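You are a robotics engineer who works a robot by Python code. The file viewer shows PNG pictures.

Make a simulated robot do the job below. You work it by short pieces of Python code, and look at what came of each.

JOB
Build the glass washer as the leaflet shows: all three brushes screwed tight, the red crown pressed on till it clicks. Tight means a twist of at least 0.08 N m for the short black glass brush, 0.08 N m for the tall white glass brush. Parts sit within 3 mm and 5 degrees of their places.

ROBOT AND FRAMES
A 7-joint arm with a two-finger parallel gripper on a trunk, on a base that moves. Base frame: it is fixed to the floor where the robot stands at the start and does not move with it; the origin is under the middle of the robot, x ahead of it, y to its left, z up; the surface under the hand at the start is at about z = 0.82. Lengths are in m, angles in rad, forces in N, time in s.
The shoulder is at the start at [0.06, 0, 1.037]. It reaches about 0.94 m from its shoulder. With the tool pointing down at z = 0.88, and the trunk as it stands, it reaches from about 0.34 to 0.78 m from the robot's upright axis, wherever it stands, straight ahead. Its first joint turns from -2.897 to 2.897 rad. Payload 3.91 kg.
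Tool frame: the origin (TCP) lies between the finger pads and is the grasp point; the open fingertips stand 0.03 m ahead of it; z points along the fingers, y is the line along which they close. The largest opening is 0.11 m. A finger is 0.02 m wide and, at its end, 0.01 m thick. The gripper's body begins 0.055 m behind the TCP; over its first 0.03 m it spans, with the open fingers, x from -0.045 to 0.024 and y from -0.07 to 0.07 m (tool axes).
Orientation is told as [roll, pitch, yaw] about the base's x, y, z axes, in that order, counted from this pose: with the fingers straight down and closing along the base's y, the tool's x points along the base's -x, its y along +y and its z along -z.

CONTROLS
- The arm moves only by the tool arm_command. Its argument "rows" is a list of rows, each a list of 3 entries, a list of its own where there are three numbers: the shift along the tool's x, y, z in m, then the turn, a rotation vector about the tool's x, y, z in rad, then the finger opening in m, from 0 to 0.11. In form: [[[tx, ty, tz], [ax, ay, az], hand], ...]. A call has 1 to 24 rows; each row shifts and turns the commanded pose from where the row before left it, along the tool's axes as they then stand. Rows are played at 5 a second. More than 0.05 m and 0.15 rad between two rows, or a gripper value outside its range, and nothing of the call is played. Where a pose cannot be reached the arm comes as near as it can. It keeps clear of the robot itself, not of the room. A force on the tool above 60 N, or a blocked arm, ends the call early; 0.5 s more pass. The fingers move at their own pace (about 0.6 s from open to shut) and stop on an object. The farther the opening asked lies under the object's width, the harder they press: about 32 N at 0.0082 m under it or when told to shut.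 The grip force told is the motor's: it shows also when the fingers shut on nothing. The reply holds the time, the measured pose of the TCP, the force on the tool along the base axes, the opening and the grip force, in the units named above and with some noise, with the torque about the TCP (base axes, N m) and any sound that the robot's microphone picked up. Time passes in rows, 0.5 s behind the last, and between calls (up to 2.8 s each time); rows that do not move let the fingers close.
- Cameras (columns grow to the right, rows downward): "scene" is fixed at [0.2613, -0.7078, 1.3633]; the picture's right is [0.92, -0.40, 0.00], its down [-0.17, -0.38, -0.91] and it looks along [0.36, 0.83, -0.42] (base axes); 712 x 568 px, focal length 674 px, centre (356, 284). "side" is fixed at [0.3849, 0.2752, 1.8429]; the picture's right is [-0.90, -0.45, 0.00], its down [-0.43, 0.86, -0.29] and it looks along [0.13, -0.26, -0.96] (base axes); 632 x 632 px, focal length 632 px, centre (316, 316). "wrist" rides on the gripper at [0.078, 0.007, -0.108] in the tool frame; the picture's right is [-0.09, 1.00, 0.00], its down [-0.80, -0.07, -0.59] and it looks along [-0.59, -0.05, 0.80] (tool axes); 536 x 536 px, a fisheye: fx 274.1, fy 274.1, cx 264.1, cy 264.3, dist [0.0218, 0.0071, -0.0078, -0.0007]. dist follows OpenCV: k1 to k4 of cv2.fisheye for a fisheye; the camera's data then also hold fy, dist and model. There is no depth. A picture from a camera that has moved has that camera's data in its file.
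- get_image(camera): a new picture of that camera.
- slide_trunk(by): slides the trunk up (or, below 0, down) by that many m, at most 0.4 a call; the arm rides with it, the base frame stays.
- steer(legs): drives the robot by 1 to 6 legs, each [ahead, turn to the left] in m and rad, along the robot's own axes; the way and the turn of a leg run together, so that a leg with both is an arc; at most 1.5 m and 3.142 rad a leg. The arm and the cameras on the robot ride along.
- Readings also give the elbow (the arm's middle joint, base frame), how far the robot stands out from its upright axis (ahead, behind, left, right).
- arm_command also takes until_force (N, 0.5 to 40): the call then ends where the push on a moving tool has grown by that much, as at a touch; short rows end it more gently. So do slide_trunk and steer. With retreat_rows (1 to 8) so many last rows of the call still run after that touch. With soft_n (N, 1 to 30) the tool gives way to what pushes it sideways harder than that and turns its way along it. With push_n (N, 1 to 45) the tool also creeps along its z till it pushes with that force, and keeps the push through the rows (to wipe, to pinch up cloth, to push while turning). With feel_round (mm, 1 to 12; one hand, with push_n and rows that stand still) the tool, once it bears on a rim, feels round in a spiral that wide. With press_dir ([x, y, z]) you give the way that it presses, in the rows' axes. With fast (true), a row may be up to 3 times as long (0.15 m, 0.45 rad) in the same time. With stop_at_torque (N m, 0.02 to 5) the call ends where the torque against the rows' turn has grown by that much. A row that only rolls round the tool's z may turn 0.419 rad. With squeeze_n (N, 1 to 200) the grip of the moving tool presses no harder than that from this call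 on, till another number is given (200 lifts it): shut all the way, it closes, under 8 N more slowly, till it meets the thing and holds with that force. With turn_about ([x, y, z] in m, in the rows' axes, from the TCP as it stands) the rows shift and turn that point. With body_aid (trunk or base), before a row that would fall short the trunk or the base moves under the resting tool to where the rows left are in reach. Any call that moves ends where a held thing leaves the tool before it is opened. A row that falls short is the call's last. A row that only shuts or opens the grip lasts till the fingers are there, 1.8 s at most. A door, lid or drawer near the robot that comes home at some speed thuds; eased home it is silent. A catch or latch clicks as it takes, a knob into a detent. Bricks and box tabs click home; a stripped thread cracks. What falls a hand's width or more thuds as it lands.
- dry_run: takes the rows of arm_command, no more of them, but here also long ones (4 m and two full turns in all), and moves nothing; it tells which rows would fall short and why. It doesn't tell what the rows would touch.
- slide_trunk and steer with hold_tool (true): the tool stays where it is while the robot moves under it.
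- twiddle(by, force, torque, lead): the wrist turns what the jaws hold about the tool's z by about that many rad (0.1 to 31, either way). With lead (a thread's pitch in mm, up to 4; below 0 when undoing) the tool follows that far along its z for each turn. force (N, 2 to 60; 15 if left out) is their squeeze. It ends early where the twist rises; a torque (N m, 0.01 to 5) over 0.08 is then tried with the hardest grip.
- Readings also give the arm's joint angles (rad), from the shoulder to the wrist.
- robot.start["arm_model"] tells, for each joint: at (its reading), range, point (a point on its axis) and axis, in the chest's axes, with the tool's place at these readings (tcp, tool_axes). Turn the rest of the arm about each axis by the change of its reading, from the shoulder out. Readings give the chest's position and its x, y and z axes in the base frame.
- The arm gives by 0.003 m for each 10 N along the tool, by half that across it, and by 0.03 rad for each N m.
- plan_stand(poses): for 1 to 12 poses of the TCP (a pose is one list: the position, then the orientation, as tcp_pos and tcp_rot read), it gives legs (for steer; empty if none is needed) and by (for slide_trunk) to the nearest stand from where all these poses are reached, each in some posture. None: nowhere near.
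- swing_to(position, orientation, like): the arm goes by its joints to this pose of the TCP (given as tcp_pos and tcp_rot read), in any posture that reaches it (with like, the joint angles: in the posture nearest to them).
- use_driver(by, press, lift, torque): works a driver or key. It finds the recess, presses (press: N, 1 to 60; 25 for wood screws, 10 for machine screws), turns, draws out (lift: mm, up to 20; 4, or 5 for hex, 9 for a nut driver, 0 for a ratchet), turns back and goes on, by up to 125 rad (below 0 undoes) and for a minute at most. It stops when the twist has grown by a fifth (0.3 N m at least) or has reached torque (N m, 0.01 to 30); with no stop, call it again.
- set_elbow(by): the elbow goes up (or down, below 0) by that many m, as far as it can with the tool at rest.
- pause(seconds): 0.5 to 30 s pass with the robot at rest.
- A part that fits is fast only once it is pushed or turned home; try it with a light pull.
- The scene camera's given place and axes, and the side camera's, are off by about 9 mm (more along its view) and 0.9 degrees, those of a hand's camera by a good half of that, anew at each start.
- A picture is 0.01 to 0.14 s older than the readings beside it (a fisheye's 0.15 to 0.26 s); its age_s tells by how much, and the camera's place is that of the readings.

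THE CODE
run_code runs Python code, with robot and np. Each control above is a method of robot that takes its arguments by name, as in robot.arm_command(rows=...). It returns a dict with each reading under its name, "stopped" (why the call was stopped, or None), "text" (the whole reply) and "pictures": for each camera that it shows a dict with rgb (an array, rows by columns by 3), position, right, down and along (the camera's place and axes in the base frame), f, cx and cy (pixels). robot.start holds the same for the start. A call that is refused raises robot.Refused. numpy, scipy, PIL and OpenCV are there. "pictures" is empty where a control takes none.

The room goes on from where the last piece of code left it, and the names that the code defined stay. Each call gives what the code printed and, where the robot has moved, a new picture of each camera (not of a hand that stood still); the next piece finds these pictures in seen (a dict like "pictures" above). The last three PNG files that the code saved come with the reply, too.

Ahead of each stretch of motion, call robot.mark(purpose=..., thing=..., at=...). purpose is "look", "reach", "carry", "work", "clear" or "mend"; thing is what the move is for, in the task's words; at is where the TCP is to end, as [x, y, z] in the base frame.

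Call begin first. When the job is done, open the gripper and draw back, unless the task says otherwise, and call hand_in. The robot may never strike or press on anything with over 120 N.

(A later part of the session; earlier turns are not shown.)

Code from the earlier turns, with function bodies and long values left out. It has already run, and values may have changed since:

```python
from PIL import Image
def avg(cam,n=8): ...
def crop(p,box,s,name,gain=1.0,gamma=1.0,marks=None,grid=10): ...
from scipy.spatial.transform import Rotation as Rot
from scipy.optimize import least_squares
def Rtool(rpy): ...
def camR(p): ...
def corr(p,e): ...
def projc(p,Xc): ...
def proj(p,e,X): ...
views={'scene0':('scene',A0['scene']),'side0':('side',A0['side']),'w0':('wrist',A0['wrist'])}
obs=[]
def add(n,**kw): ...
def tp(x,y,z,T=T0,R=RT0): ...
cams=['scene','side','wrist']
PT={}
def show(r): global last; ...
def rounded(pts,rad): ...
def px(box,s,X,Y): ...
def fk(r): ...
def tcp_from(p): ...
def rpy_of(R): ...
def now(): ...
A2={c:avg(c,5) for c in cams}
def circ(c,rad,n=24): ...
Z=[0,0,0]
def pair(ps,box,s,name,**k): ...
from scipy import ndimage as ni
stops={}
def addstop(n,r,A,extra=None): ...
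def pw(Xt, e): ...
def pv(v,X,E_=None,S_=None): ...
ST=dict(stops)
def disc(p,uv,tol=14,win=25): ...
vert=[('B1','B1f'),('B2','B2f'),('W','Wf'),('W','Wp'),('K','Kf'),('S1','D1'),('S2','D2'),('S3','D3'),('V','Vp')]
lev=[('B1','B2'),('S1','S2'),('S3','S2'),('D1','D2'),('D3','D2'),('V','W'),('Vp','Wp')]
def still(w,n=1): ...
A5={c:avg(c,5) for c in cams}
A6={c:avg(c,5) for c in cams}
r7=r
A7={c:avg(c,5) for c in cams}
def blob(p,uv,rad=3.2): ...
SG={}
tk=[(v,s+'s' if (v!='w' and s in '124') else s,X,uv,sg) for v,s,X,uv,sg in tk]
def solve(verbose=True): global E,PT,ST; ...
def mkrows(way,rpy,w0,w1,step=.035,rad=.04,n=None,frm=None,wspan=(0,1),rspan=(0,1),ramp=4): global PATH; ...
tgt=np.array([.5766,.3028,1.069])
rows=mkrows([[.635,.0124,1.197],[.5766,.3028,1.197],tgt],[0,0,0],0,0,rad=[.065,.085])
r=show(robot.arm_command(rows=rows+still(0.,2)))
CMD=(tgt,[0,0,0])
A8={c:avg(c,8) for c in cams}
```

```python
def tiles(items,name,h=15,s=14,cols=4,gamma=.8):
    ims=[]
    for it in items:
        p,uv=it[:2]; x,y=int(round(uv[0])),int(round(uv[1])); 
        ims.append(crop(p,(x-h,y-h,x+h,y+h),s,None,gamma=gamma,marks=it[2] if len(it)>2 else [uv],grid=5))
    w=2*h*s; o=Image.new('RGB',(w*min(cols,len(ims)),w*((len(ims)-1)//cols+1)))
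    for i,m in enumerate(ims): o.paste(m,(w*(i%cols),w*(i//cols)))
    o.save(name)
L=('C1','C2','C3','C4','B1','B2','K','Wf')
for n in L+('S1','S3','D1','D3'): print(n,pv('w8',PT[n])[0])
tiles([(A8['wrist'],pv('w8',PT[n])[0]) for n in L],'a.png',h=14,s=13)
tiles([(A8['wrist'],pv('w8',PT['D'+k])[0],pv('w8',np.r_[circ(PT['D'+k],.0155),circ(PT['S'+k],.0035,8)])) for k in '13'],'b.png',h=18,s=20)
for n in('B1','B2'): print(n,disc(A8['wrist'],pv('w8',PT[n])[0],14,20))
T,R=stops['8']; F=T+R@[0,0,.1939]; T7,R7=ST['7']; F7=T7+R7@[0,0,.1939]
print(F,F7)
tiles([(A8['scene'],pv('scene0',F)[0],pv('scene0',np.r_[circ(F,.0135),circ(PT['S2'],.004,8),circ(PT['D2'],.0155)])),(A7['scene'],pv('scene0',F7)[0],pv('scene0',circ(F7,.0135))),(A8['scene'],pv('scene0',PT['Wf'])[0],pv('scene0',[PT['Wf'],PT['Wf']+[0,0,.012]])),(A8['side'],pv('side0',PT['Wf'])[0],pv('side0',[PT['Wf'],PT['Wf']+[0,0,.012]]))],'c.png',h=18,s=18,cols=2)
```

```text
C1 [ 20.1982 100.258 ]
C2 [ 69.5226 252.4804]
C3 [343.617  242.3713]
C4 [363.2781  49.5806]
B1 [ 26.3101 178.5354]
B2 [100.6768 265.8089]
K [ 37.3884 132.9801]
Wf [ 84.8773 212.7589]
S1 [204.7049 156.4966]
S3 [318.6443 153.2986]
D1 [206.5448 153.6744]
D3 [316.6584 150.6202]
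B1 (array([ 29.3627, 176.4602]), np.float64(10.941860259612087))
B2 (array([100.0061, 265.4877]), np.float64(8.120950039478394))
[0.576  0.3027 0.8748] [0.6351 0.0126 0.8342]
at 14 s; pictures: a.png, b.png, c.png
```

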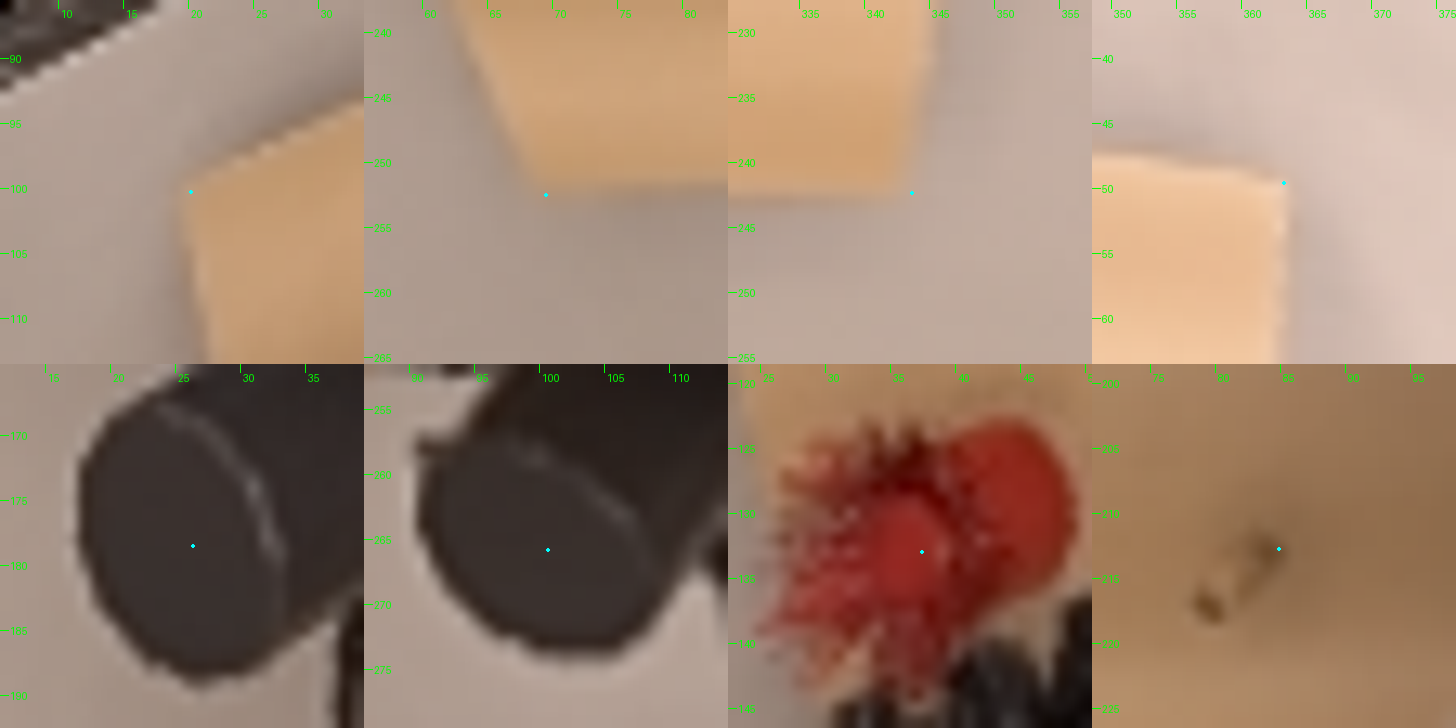

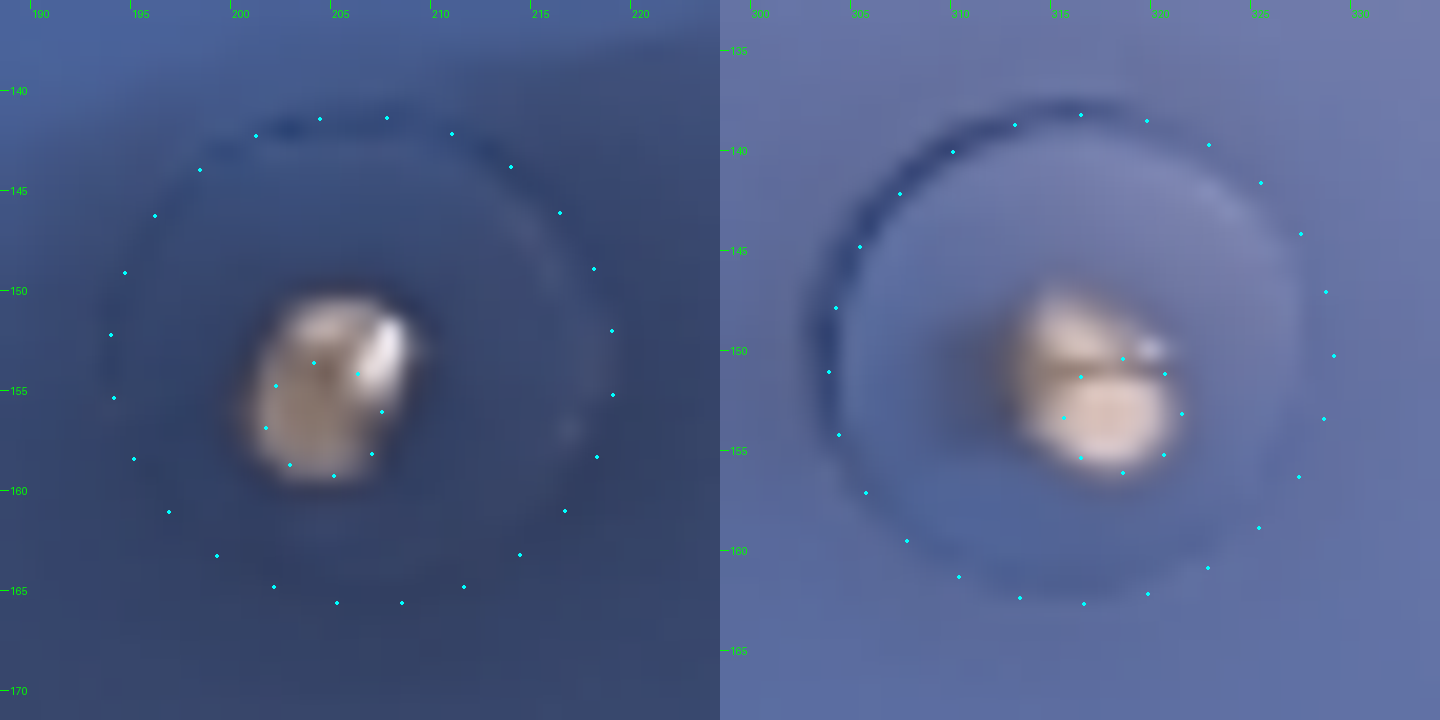

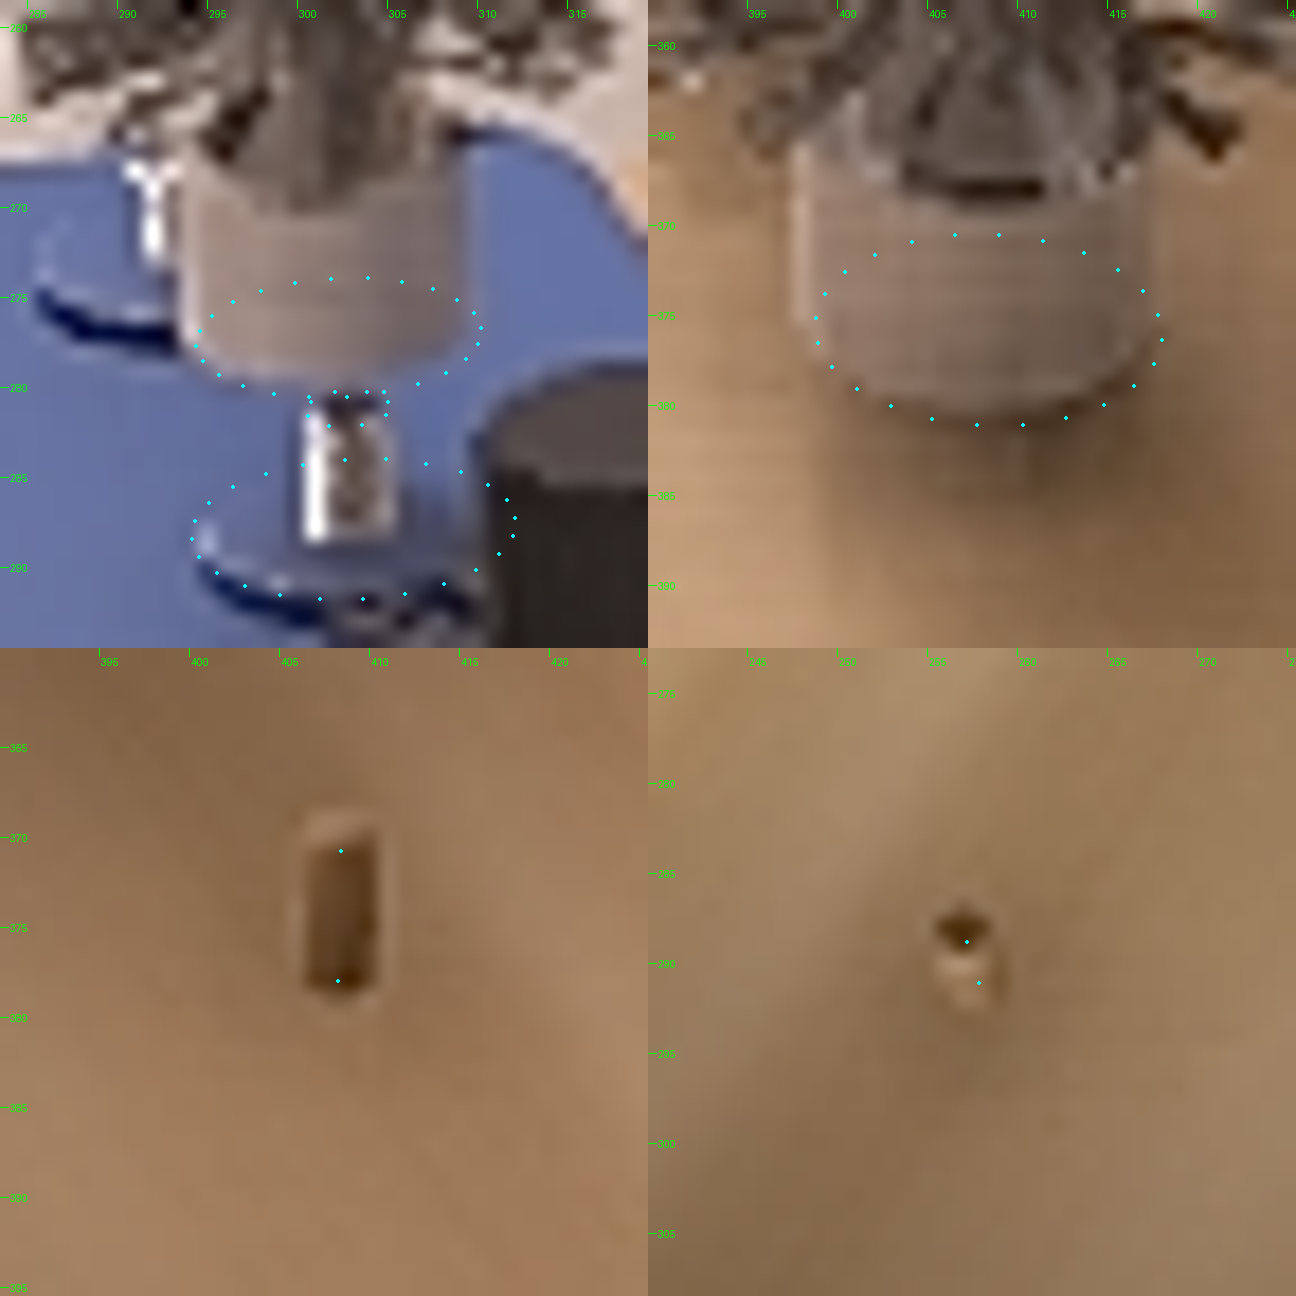

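```python
add('C1',w8=(19.3,99.8)); add('C2',w8=(68.7,252.2)); add('C3',w8=(343.1,242.6)); add('C4',w8=(363.4,49.3))
add('B1',w8=(25.1,178.3)); add('B2',w8=(99.7,266.1)); add('K',w8=(36.2,132.5))
add('S1',w8=(204.2,156.5)); add('S3',w8=(318.0,153.2)); add('D1',w8=(206.1,153.7)); add('D3',w8=(316.1,150.5))
solve()
def sil(p,rows,isbg):
    a=p['rgb']; out=[]
    for y in rows:
        sat=(a[y].max(1)-a[y].min(1))/(a[y].max(1)+1); m=ni.uniform_filter1d(sat,3)<isbg
        x=260
        while m[x]: x-=1
        l=x; x=260
        while m[x]: x+=1
        out.append((l,x))
    return np.array(out)
for A in (A2,A5,A7,A8):
    o=sil(A['wrist'],range(146,166),.33); print(o.mean(0),o.mean())
print('A2 axis',pv('w2',[PT['Wf']+[0,0,z] for z in(.02,.04,.06)]))
print('tool axis',pw([[0,0,.194-z] for z in (.02,.04,.06)],E['wrist']))
T,R=ST['8']; F=T+R@[0,0,.1935]; print(F,pv('scene0',F),pv('scene0',np.r_[PT['S2'][:2],F[2]]),pv('scene0',PT['S2']))
```

```text
cost 152.3900110527175 208 gap 0.0005988034492515555
scene [ 0.005   0.0006  0.0105 -0.0142 -0.0231  0.0031]
side [ 0.0007 -0.001  -0.0081 -0.0078 -0.0097 -0.0028]
wrist [-0.0027 -0.0001 -0.0044 -0.0212  0.0191  0.0005]
stop 0 [ 0.4416 -0.0166  1.0878] [-0.0005  0.0002 -0.0014] [0.1 0.3 0.1]
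stop 1 [0.6332 0.0104 1.0604] [ 0.002   0.0011 -0.0011] [ 0.1 -0.1  0. ]
stop 2 [0.6357 0.0142 1.0263] [ 0.0006  0.0013 -0.0012] [-0.5  0.   2.4]
stop 4 [0.6354 0.0139 1.1098] [ 0.0013 -0.0014 -0.0008] [ 0.2 -0.6 -1.9]
stop 5 [0.6356 0.0123 1.0245] [ 0.0012  0.0003 -0.0011] [-0.1  0.1  1.9]
stop 7 [0.6351 0.0127 1.0283] [-0.0003  0.0002 -0.0017] [ 0.1  0.1 -0.5]
stop 1s [0.6331 0.0105 1.0603] [ 0.0008  0.001  -0.0013] [ 0.  -0.1 -0.1]
stop 2s [0.6362 0.0142 1.0238] [ 0.0011  0.0018 -0.0017] [-0.  0. -0.]
stop 4s [0.6353 0.0144 1.1117] [ 0.0023 -0.0019 -0.0003] [0. 0. 0.]
stop 8 [0.5763 0.3028 1.0683] [ 0.0003  0.0007 -0.001 ] [ 0.1  0.1 -0.3]
B1 [0.5288 0.075  0.9732] [0.4 0.3 0.5]
B1f [0.5287 0.075  0.8302] [0.4 0.4 0.7]
B2 [0.6413 0.1234 0.9731] [0.4 0.3 0.5]
B2f [0.6414 0.1235 0.8303] [0.5 0.4 0.7]
C1 [ 0.4273 -0.0438  0.8302] [0.6 0.5 0.7]
C2 [ 0.7059 -0.0604  0.8302] [0.6 0.5 0.7]
C3 [0.7332 0.4189 0.8303] [0.8 0.8 0.7]
C4 [0.4542 0.4344 0.8302] [0.8 0.8 0.7]
D1 [0.5728 0.2366 0.8547] [0.5 0.5 0.7]
D2 [0.5765 0.3026 0.8548] [0.6 0.5 0.7]
D3 [0.5802 0.3686 0.8548] [0.6 0.6 0.7]
K [ 0.4891 -0.0078  0.8488] [0.5 0.4 0.7]
Kf [ 0.489  -0.0077  0.8303] [0.5 0.4 0.7]
S1 [0.5729 0.2367 0.8674] [0.5 0.5 0.6]
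S2 [0.5766 0.3026 0.8674] [0.6 0.5 0.6]
S3 [0.5802 0.3686 0.8674] [0.6 0.6 0.6]
V [0.6351 0.0123 1.0124] [0.4 0.4 0.5]
Vp [0.6351 0.0123 1.0236] [0.4 0.4 0.5]
W [0.6355 0.0137 1.0124] [0.4 0.3 0.5]
Wf [0.6355 0.0136 0.8302] [0.4 0.4 0.7]
Wp [0.6356 0.0138 1.0236] [0.4 0.3 0.5]
res ('S3', 'scene0') [ 0.54 -1.1 ]
res ('S1', 'w0') [0.7  0.06]
res ('S3', 'w0') [ 0.81 -0.03]
[ 0.2 -0.7  0.4  0.1  0.2 -0.3 -0.5  0.3  0.6 -0.8  0.4 -0.   0.2 -0.8  0.3 -0.6 -0.3 -0.2 -0.   0.  -0.1 -0.4 -0.3  0.1  0.4 -0.4 -0.7  0.1  0.8
 -0.2]
[234.7 287.9] 261.3
[235.85 286.7 ] 261.275
[236.8 290.1] 263.45
[234.3  291.55] 262.925
A2 axis [[260.823  158.8046]
 [260.9285 164.1536]
 [261.0498 170.2821]]
tool axis [[261.4564 159.3004]
 [261.5955 164.7469]
 [261.755  170.9924]]
[0.5761 0.3029 0.8748] [[302.3607 277.256 ]] [[302.6467 277.2746]] [[302.8472 281.2148]]
at 14 s; pictures: none, as the robot has not moved
```

```python
rows=[[[-.0016,-.0017,.003],Z,0.]]+[[[0,0,.0015],Z,0.]]*10
r=show(robot.arm_command(rows=rows,until_force=3)); r9=r
A9={c:avg(c,6) for c in cams}; print(now(),fk(r))
pair([A8['scene'],A9['scene']],(275,245,330,300),13,'a.png',gamma=.8)
pair([A8['wrist'],A9['wrist']],(185,105,345,275),5,'b.png',gamma=.8)
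```

```text
t: 16.7
tcp_pos: [0.5785, 0.3024, 1.0525]
tcp_rot: [-0.002, 0.001, -0.001]
contact_force: [-1.4, 0.7, -1.8]
moment: [-0.07, 0.01, -0.01]
width: 0.0227
gripper_force: 32.3
joint angles: [-0.473, 0.628, 0.094, 1.236, -0.059, 1.279, 0.567]
joints allow a turn about the tool's z of: [2.793, -4.014]
chest position: [0.0, 0.0004, 1.0364]
stopped in row 11: the force on the tool changed by as much as was asked; the commanded pose now lies on the row's line, as far along as the tool got
--
(array([0.5786, 0.3021, 1.0522]), array([-0.0027, -0.0013, -0.0005])) [0.5778 0.3028 1.0527]
at 17 s; pictures: scene, wrist, side, a.png, b.png
```

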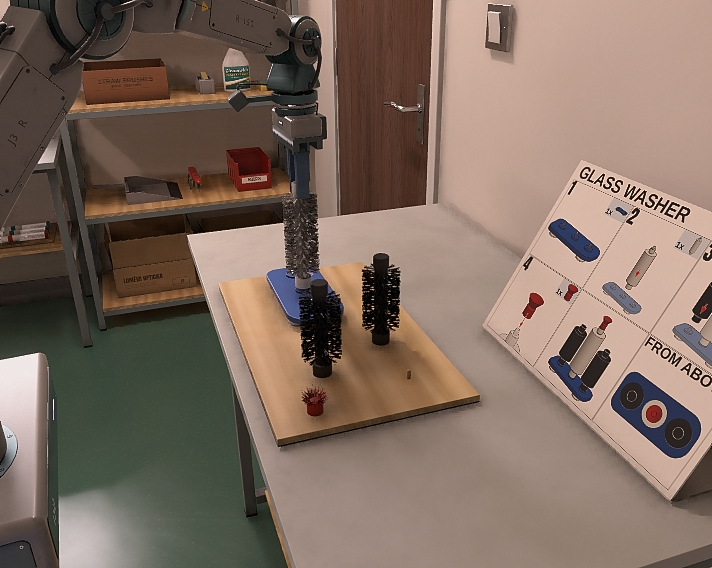

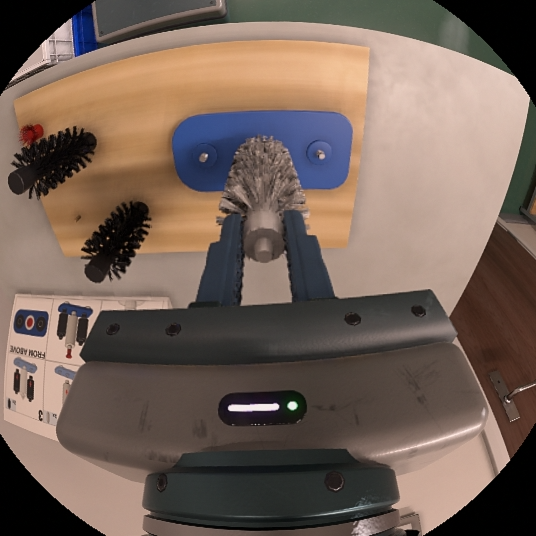

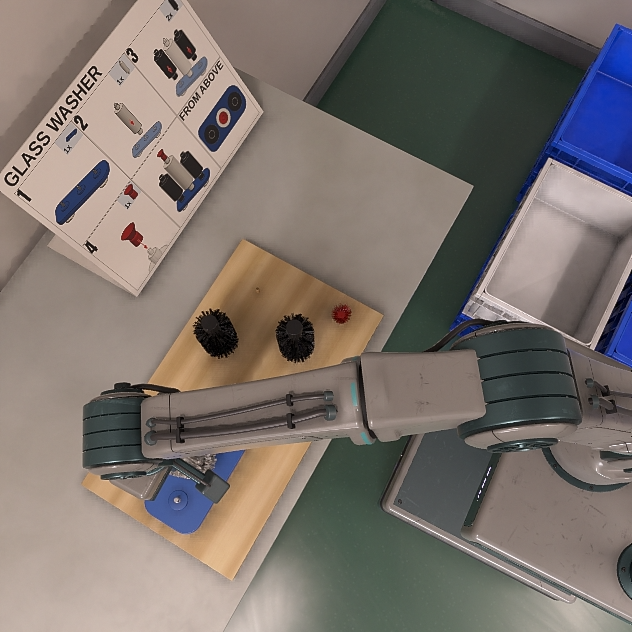

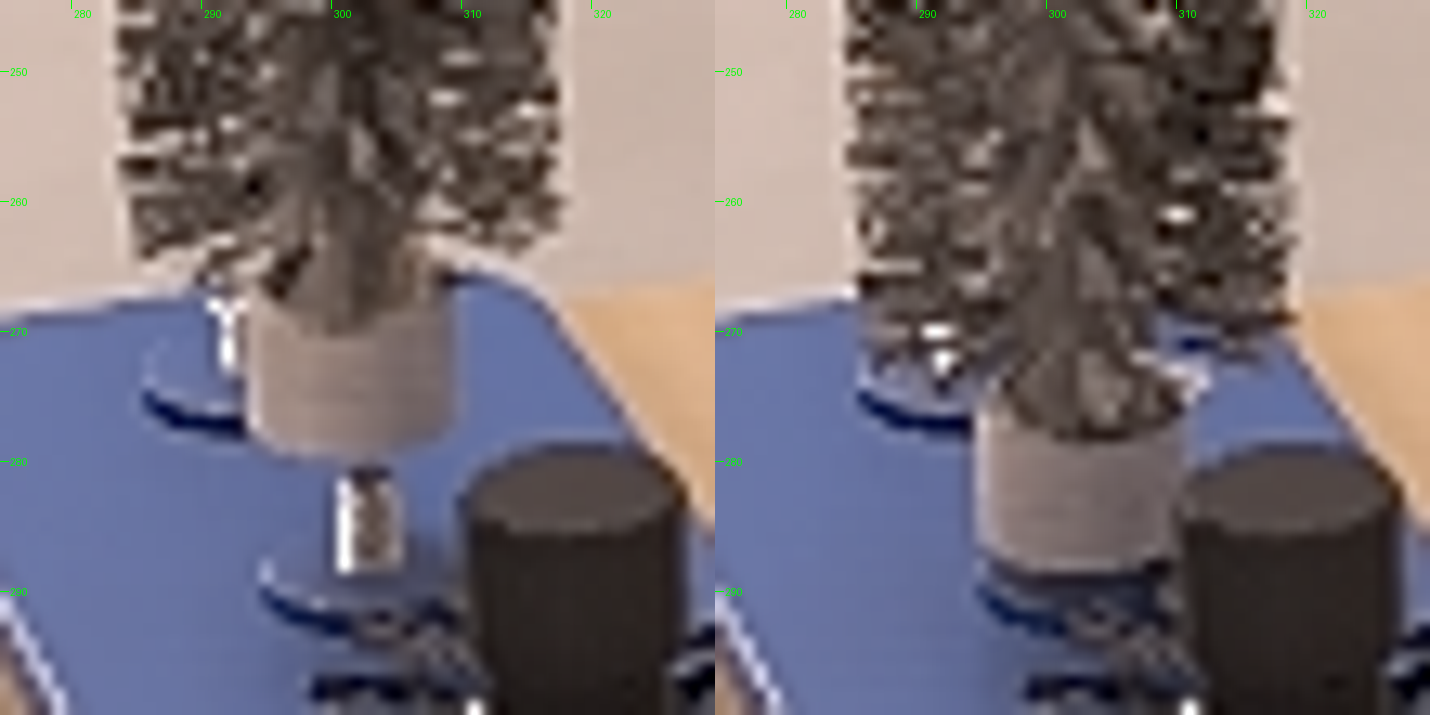

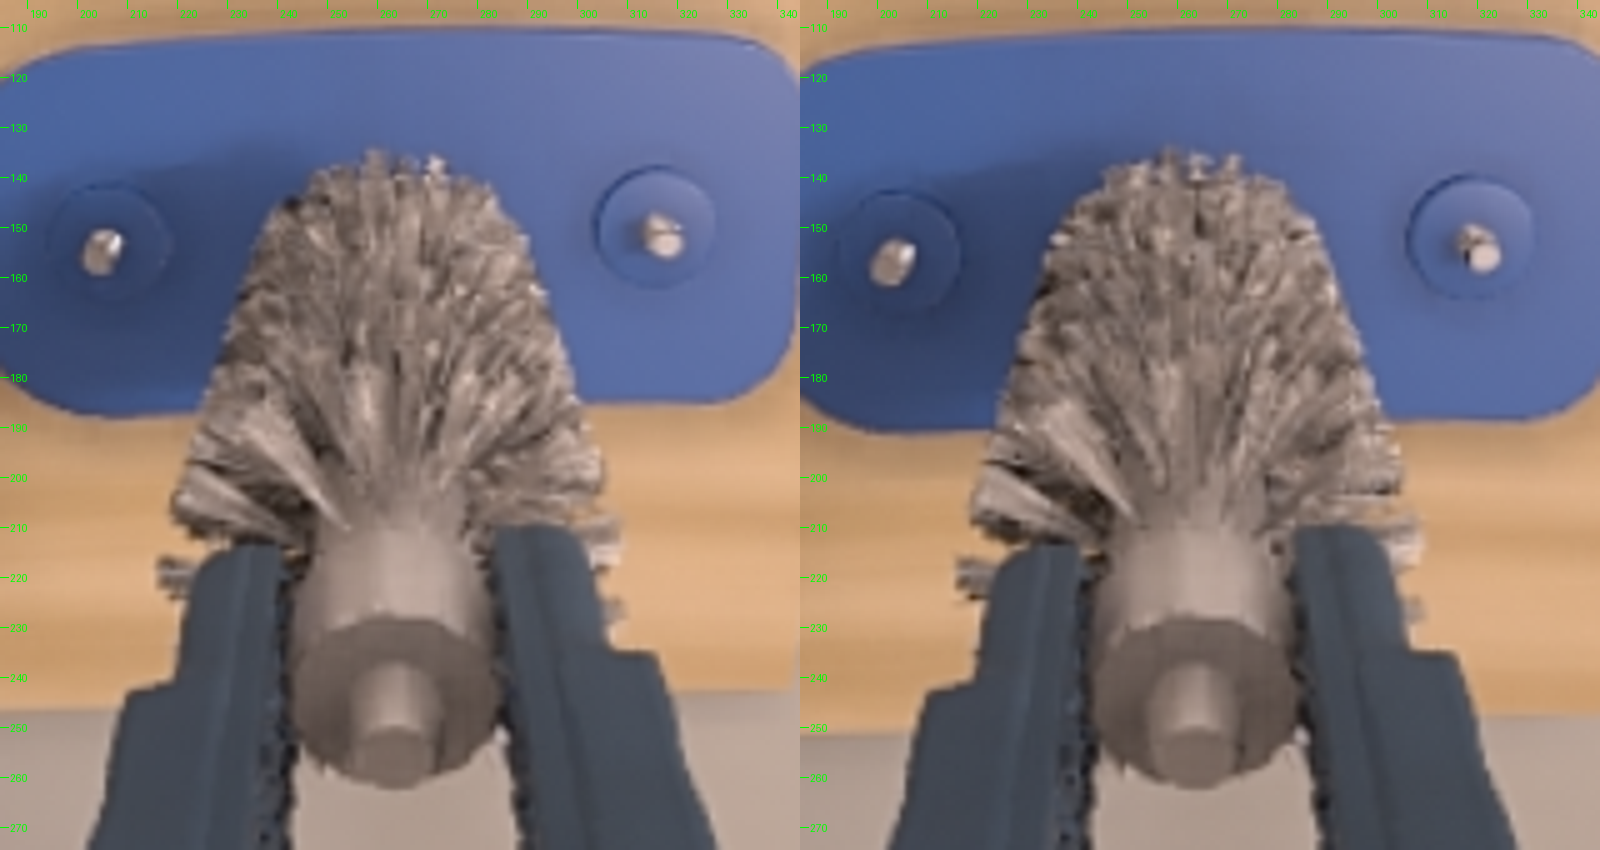

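```python
robot.mark(purpose='work',thing='tall white glass brush',at=[.5766,.3027,1.048])
r=show(robot.arm_command(rows=[[[.0014,.0015,.0003],Z,0.]]+still(0.,2)))
r=show(robot.twiddle(by=6.28,force=15,torque=.13,lead=1.5)); r10=r
A10={c:avg(c,6) for c in cams}; print(now(),fk(r))
pair([A9['scene'],A10['scene']],(275,245,330,300),13,'a.png',gamma=.8)
pair([A9['wrist'],A10['wrist']],(185,105,345,275),5,'b.png',gamma=.8)
```

```text
t: 17.3
tcp_pos: [0.5772, 0.3023, 1.0523]
tcp_rot: [-0.002, -0.005, -0.001]
contact_force: [-1.0, -0.1, -0.2]
mean force: [-0.47, -0.1, -0.28]
moment: [-0.1, -0.09, -0.03]
width: 0.0227
gripper_force: 31.9
joint angles: [-0.475, 0.627, 0.094, 1.241, -0.061, 1.276, 0.569]
joints allow a turn about the tool's z of: [2.793, -4.014]
chest position: [0.0001, 0.0003, 1.0364]
--
t: 34.4
tcp_pos: [0.5768, 0.3027, 1.0503]
tcp_rot: [-0.001, 0.004, -0.005]
contact_force: [0.1, -1.0, 0.8]
mean force: [-0.11, -0.2, 0.09]
moment: [0.01, 0.03, 0.02]
width: 0.0359
gripper_force: 0.1
joint angles: [-0.48, 0.628, 0.08, 1.241, -0.047, 1.278, 0.567]
chest position: [0.0001, 0.0003, 1.0364]
fingers rolled: 6.283
strokes: 4
--
(array([0.5774, 0.3031, 1.0506]), array([ 0.0013,  0.0033, -0.0059])) [0.5769 0.3019 1.0507]
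at 34 s; pictures: scene, wrist, side, a.png, b.png
```

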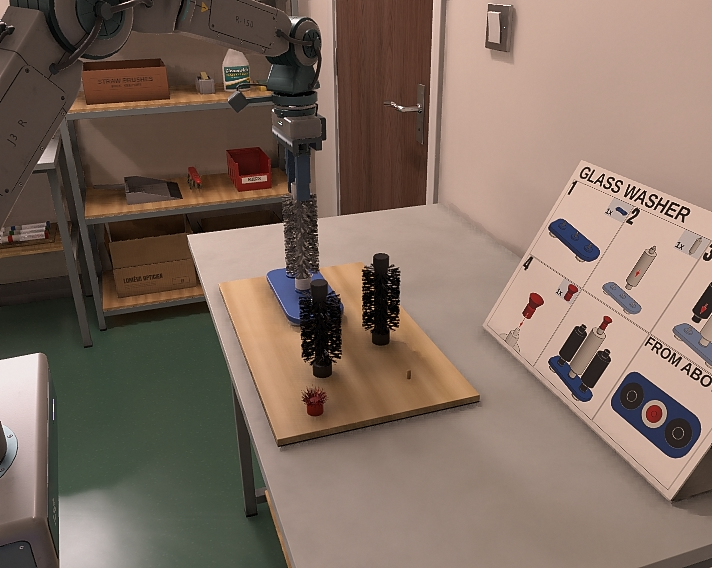

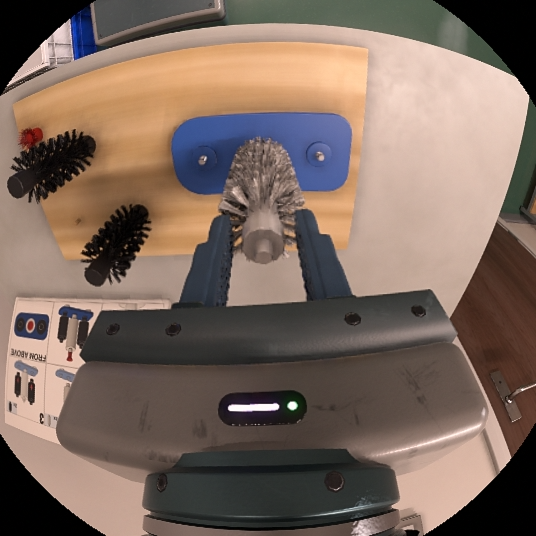

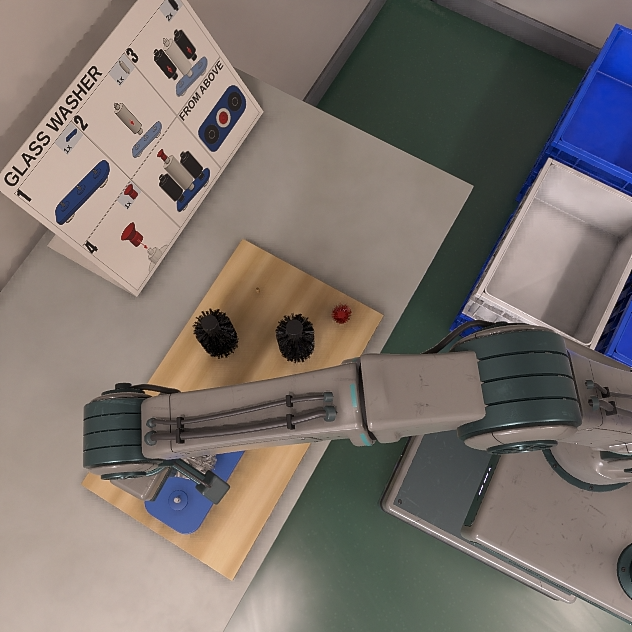

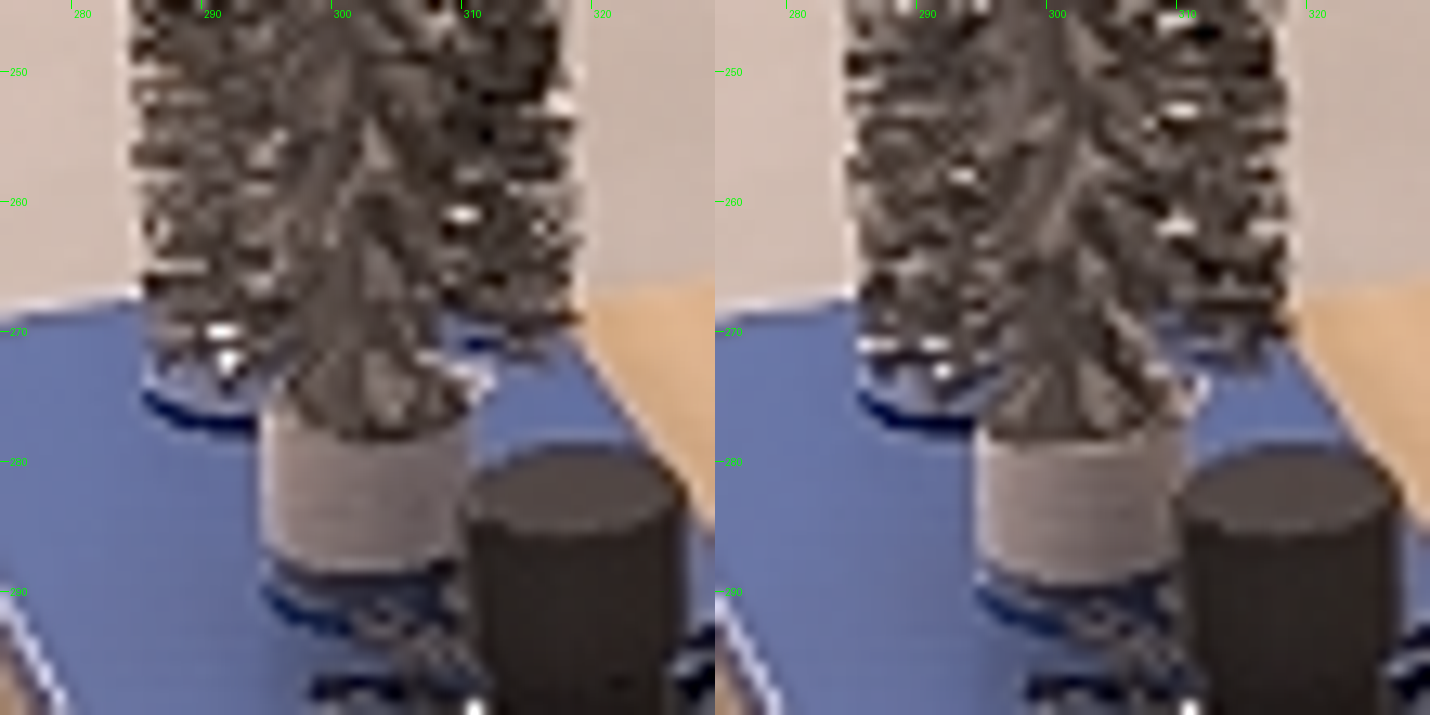

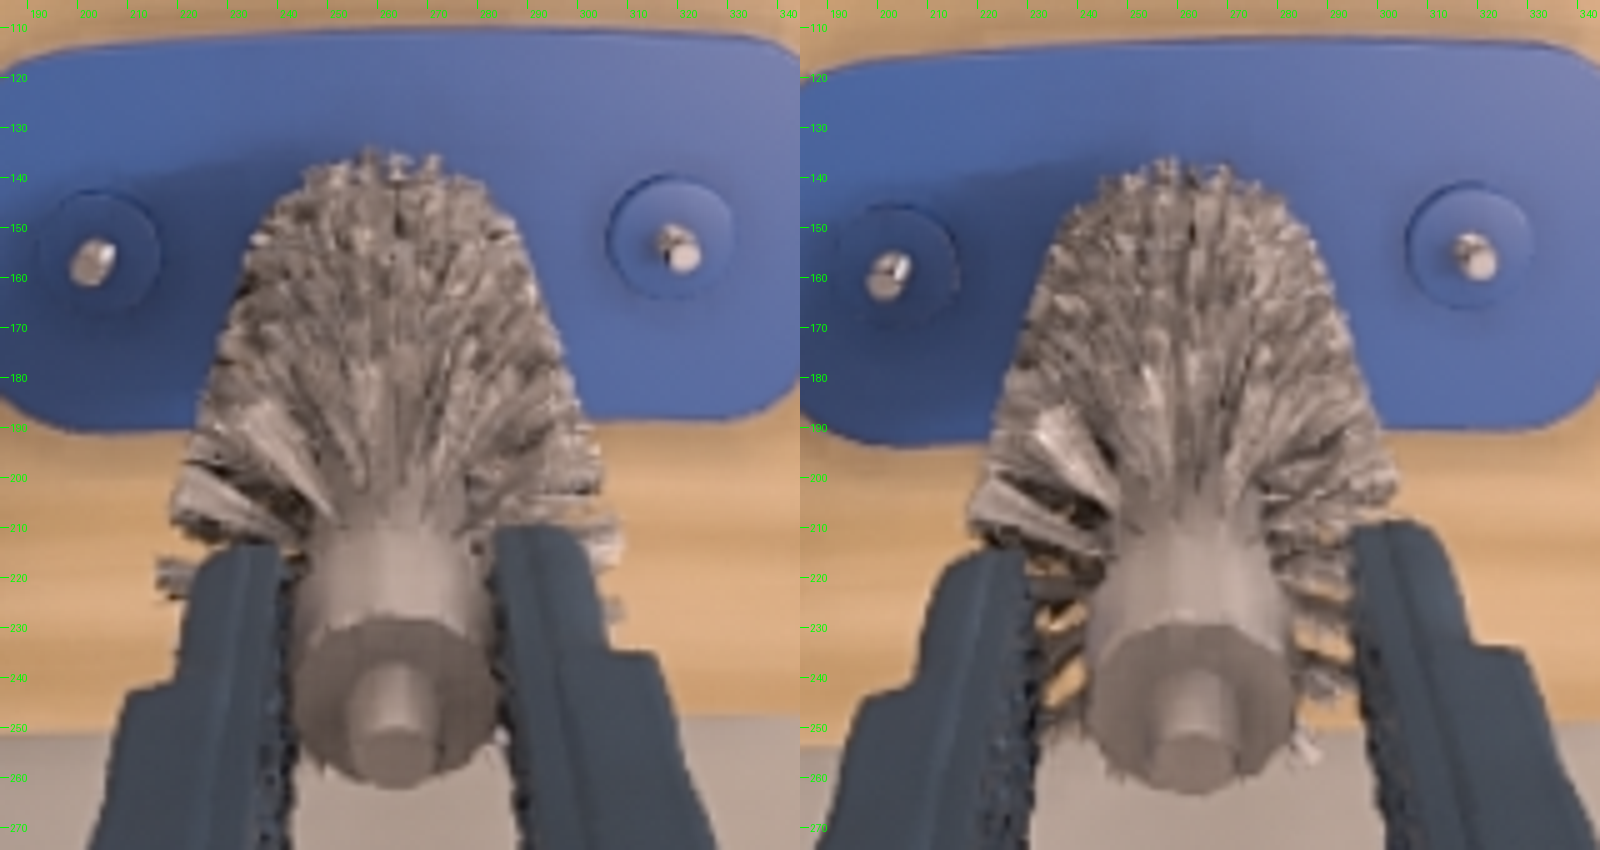

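```python
r=show(robot.twiddle(by=25,force=15,torque=.13,lead=1.15)); r11=r
A11={c:avg(c,6) for c in cams}; print(now(),fk(r))
pair([A10['scene'],A11['scene']],(275,245,330,300),13,'a.png',gamma=.8)
pair([A10['wrist'],A11['wrist']],(185,105,345,275),5,'b.png',gamma=.8)
```

```text
t: 89.7
tcp_pos: [0.5773, 0.3034, 1.0472]
tcp_rot: [0.003, 0.019, 0.382]
contact_force: [0.0, -1.1, 0.1]
mean force: [-0.2, -0.62, 0.5]
moment: [-0.01, 0.03, 0.02]
width: 0.0359
gripper_force: 0.0
joint angles: [-0.438, 0.644, 0.152, 1.23, -0.087, 1.292, 0.202]
chest position: [0.0, 0.0003, 1.0364]
fingers rolled: 21.363
strokes: 10
stopped: the twist at the wrist rose to the torque asked for
--
(array([0.5775, 0.3028, 1.0473]), array([0.0028, 0.02  , 0.3819])) [0.577  0.3029 1.0467]
at 90 s; pictures: scene, wrist, side, a.png, b.png
```

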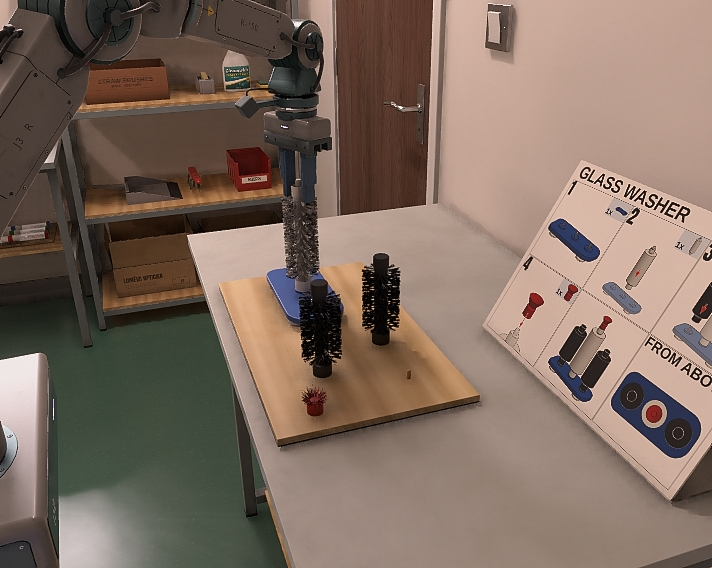

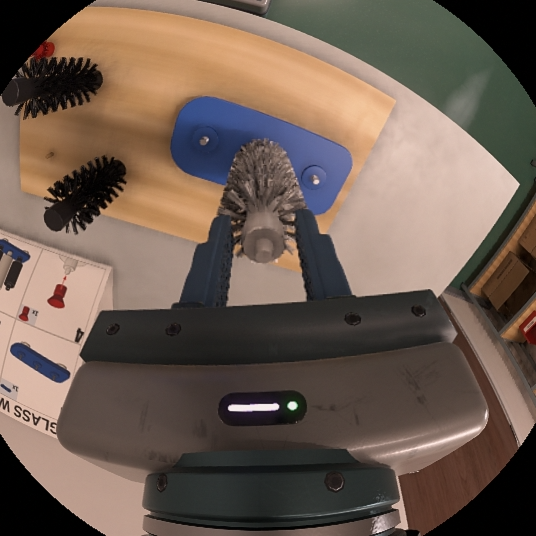

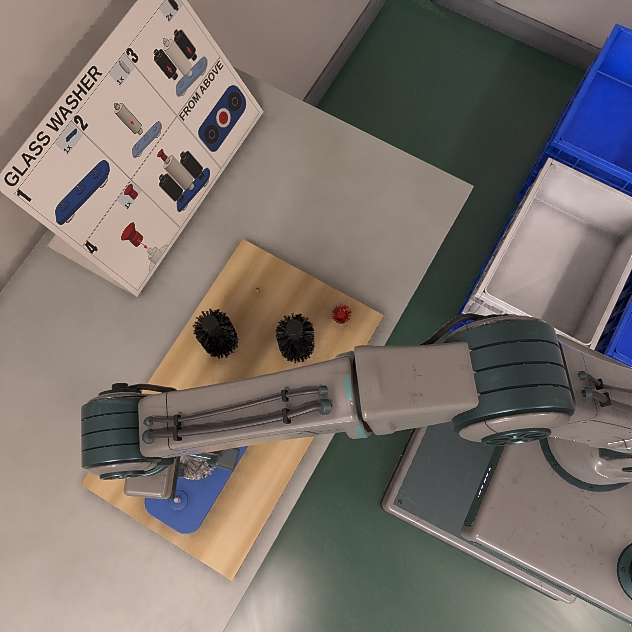

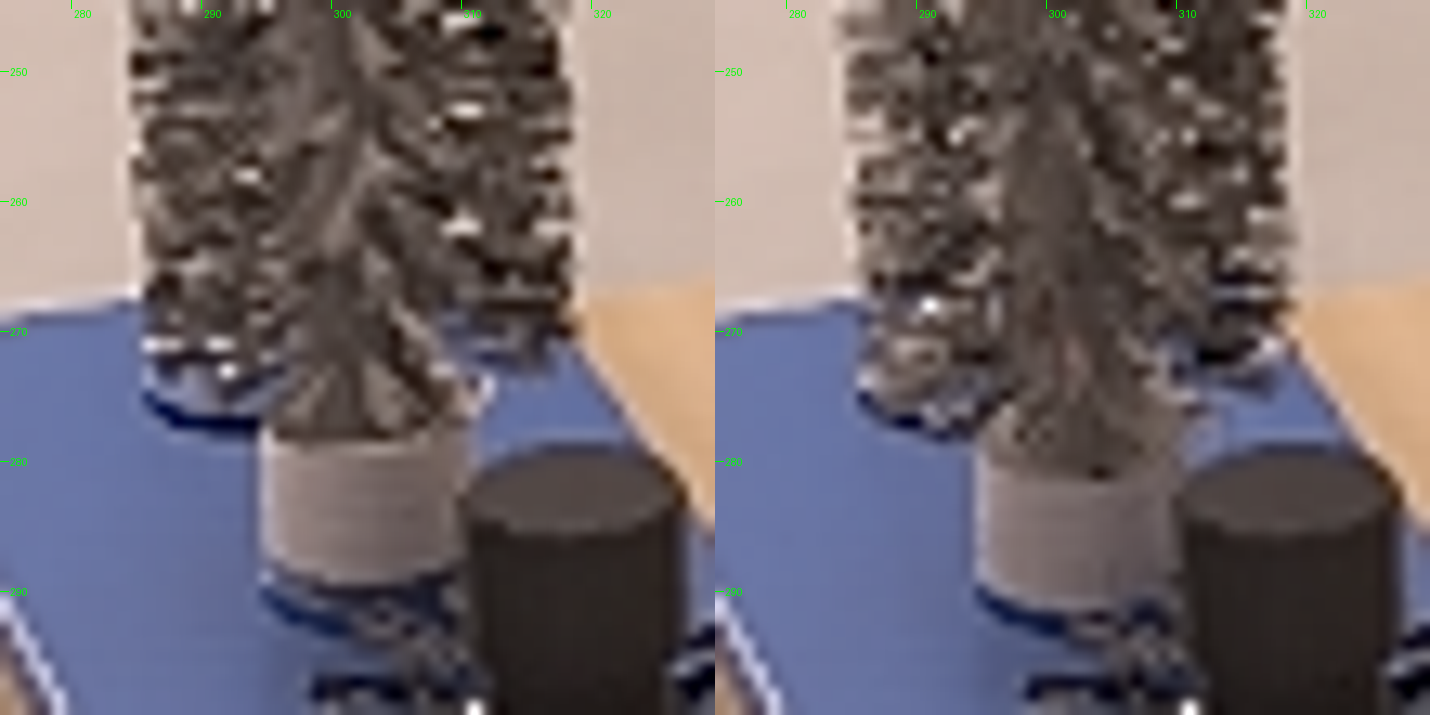

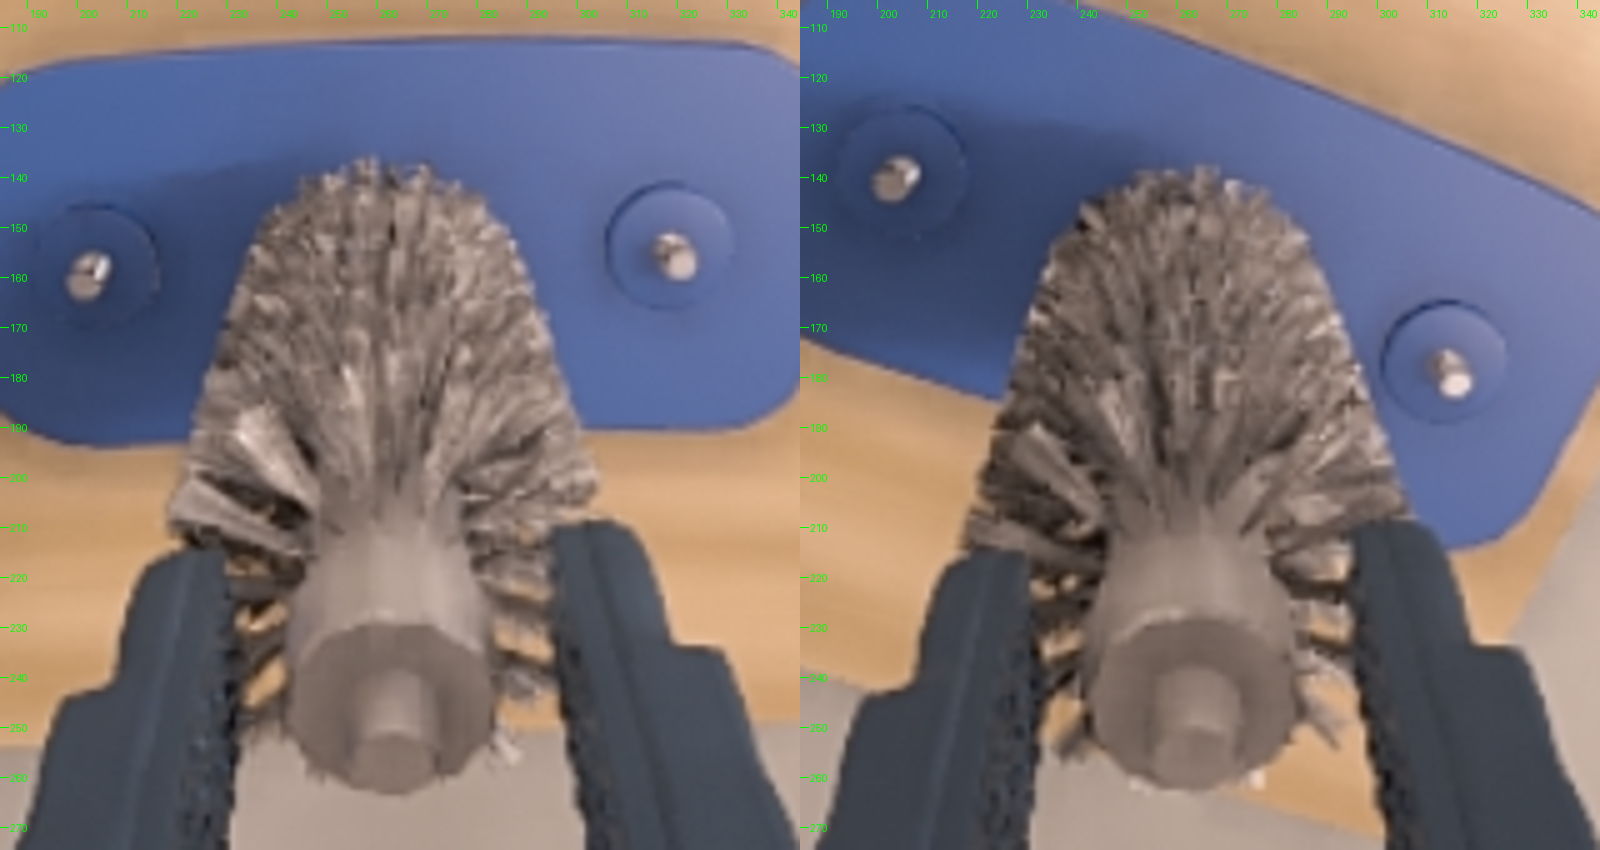

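```python
def meas(r):
    T,a=now(); 
    return np.mean([r['tcp_pos'],T-[.0006,.0004,0],fk(r)],0),list((a+np.array(r['tcp_rot']))/2)
CMD=meas(r11); print(CMD)
p0=CMD[0]; tgt=np.array([.5288,.0750,.9857])
rows=mkrows([[p0[0],p0[1],1.115],[.5288,.075,1.06],tgt],[0,0,0],.04,.036,rad=[.035,.045],rspan=(.12,.8))
print(PATH)
k=4
robot.mark(purpose='reach',thing='short black glass brush',at=tgt.tolist())
r=show(robot.arm_command(rows=rows+still(.036,2))); r12=r; CMD=(tgt,[0,0,0])
A12={c:avg(c,6) for c in cams}; addstop('12',r,A12)
def knob(A,z=.0125):
    q,rr=disc(A['wrist'],pw([0,0,z],E['wrist'])[0],12,30)
    s=least_squares(lambda x:pw([x[0],x[1],z],E['wrist'])[0]-q,[0,0],x_scale=.001); print('knob px',q,rr,'tool xy mm',s.x*1e3); return s.x
knob(A12)
crop(A12['wrist'],(200,180,330,310),9,'a.png',gamma=.55,marks=pw(circ([0,0,.0125],.0115),E['wrist']))
crop(A12['scene'],(270,170,360,320),8,'b.png',gamma=.7)
```

```text
(array([0.577 , 0.3029, 1.0471]), [np.float64(0.002905979133716137), np.float64(0.01951613948651825), np.float64(0.38192590402685217)])
[[0.577  0.3029 1.0471]
 [0.577  0.3029 1.0511]
 [0.577  0.3029 1.0631]
 [0.577  0.3028 1.0831]
 [0.5745 0.2908 1.1065]
 [0.568  0.2601 1.1047]
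 [0.5615 0.2296 1.0973]
 [0.5551 0.1991 1.09  ]
 [0.5486 0.1687 1.0826]
 [0.5422 0.1382 1.0753]
 [0.5358 0.1079 1.0672]
 [0.5306 0.0835 1.0481]
 [0.5289 0.0753 1.0217]
 [0.5288 0.075  1.0017]
 [0.5288 0.075  0.9897]
 [0.5288 0.075  0.9857]]
t: 93.6
tcp_pos: [0.528, 0.0744, 0.9857]
tcp_rot: [0.003, -0.003, 0.0]
contact_force: [0.5, 0.2, 0.8]
mean force: [0.33, 0.12, 0.07]
moment: [0.01, 0.0, -0.01]
width: 0.037
gripper_force: 0.1
joint angles: [-0.145, 0.377, 0.012, 1.855, 0.0, 0.906, 0.157]
joints allow a turn about the tool's z of: [3.84, -4.014]
chest position: [0.0001, 0.0002, 1.0364]
--
stop 12 [0.5288 0.0742 0.9857] [ 0.0036 -0.0016 -0.0003]
knob px [264.411 235.604] 21.856885781332398 tool xy mm [4.3403 0.7806]
at 94 s; pictures: scene, wrist, side, a.png, b.png
```

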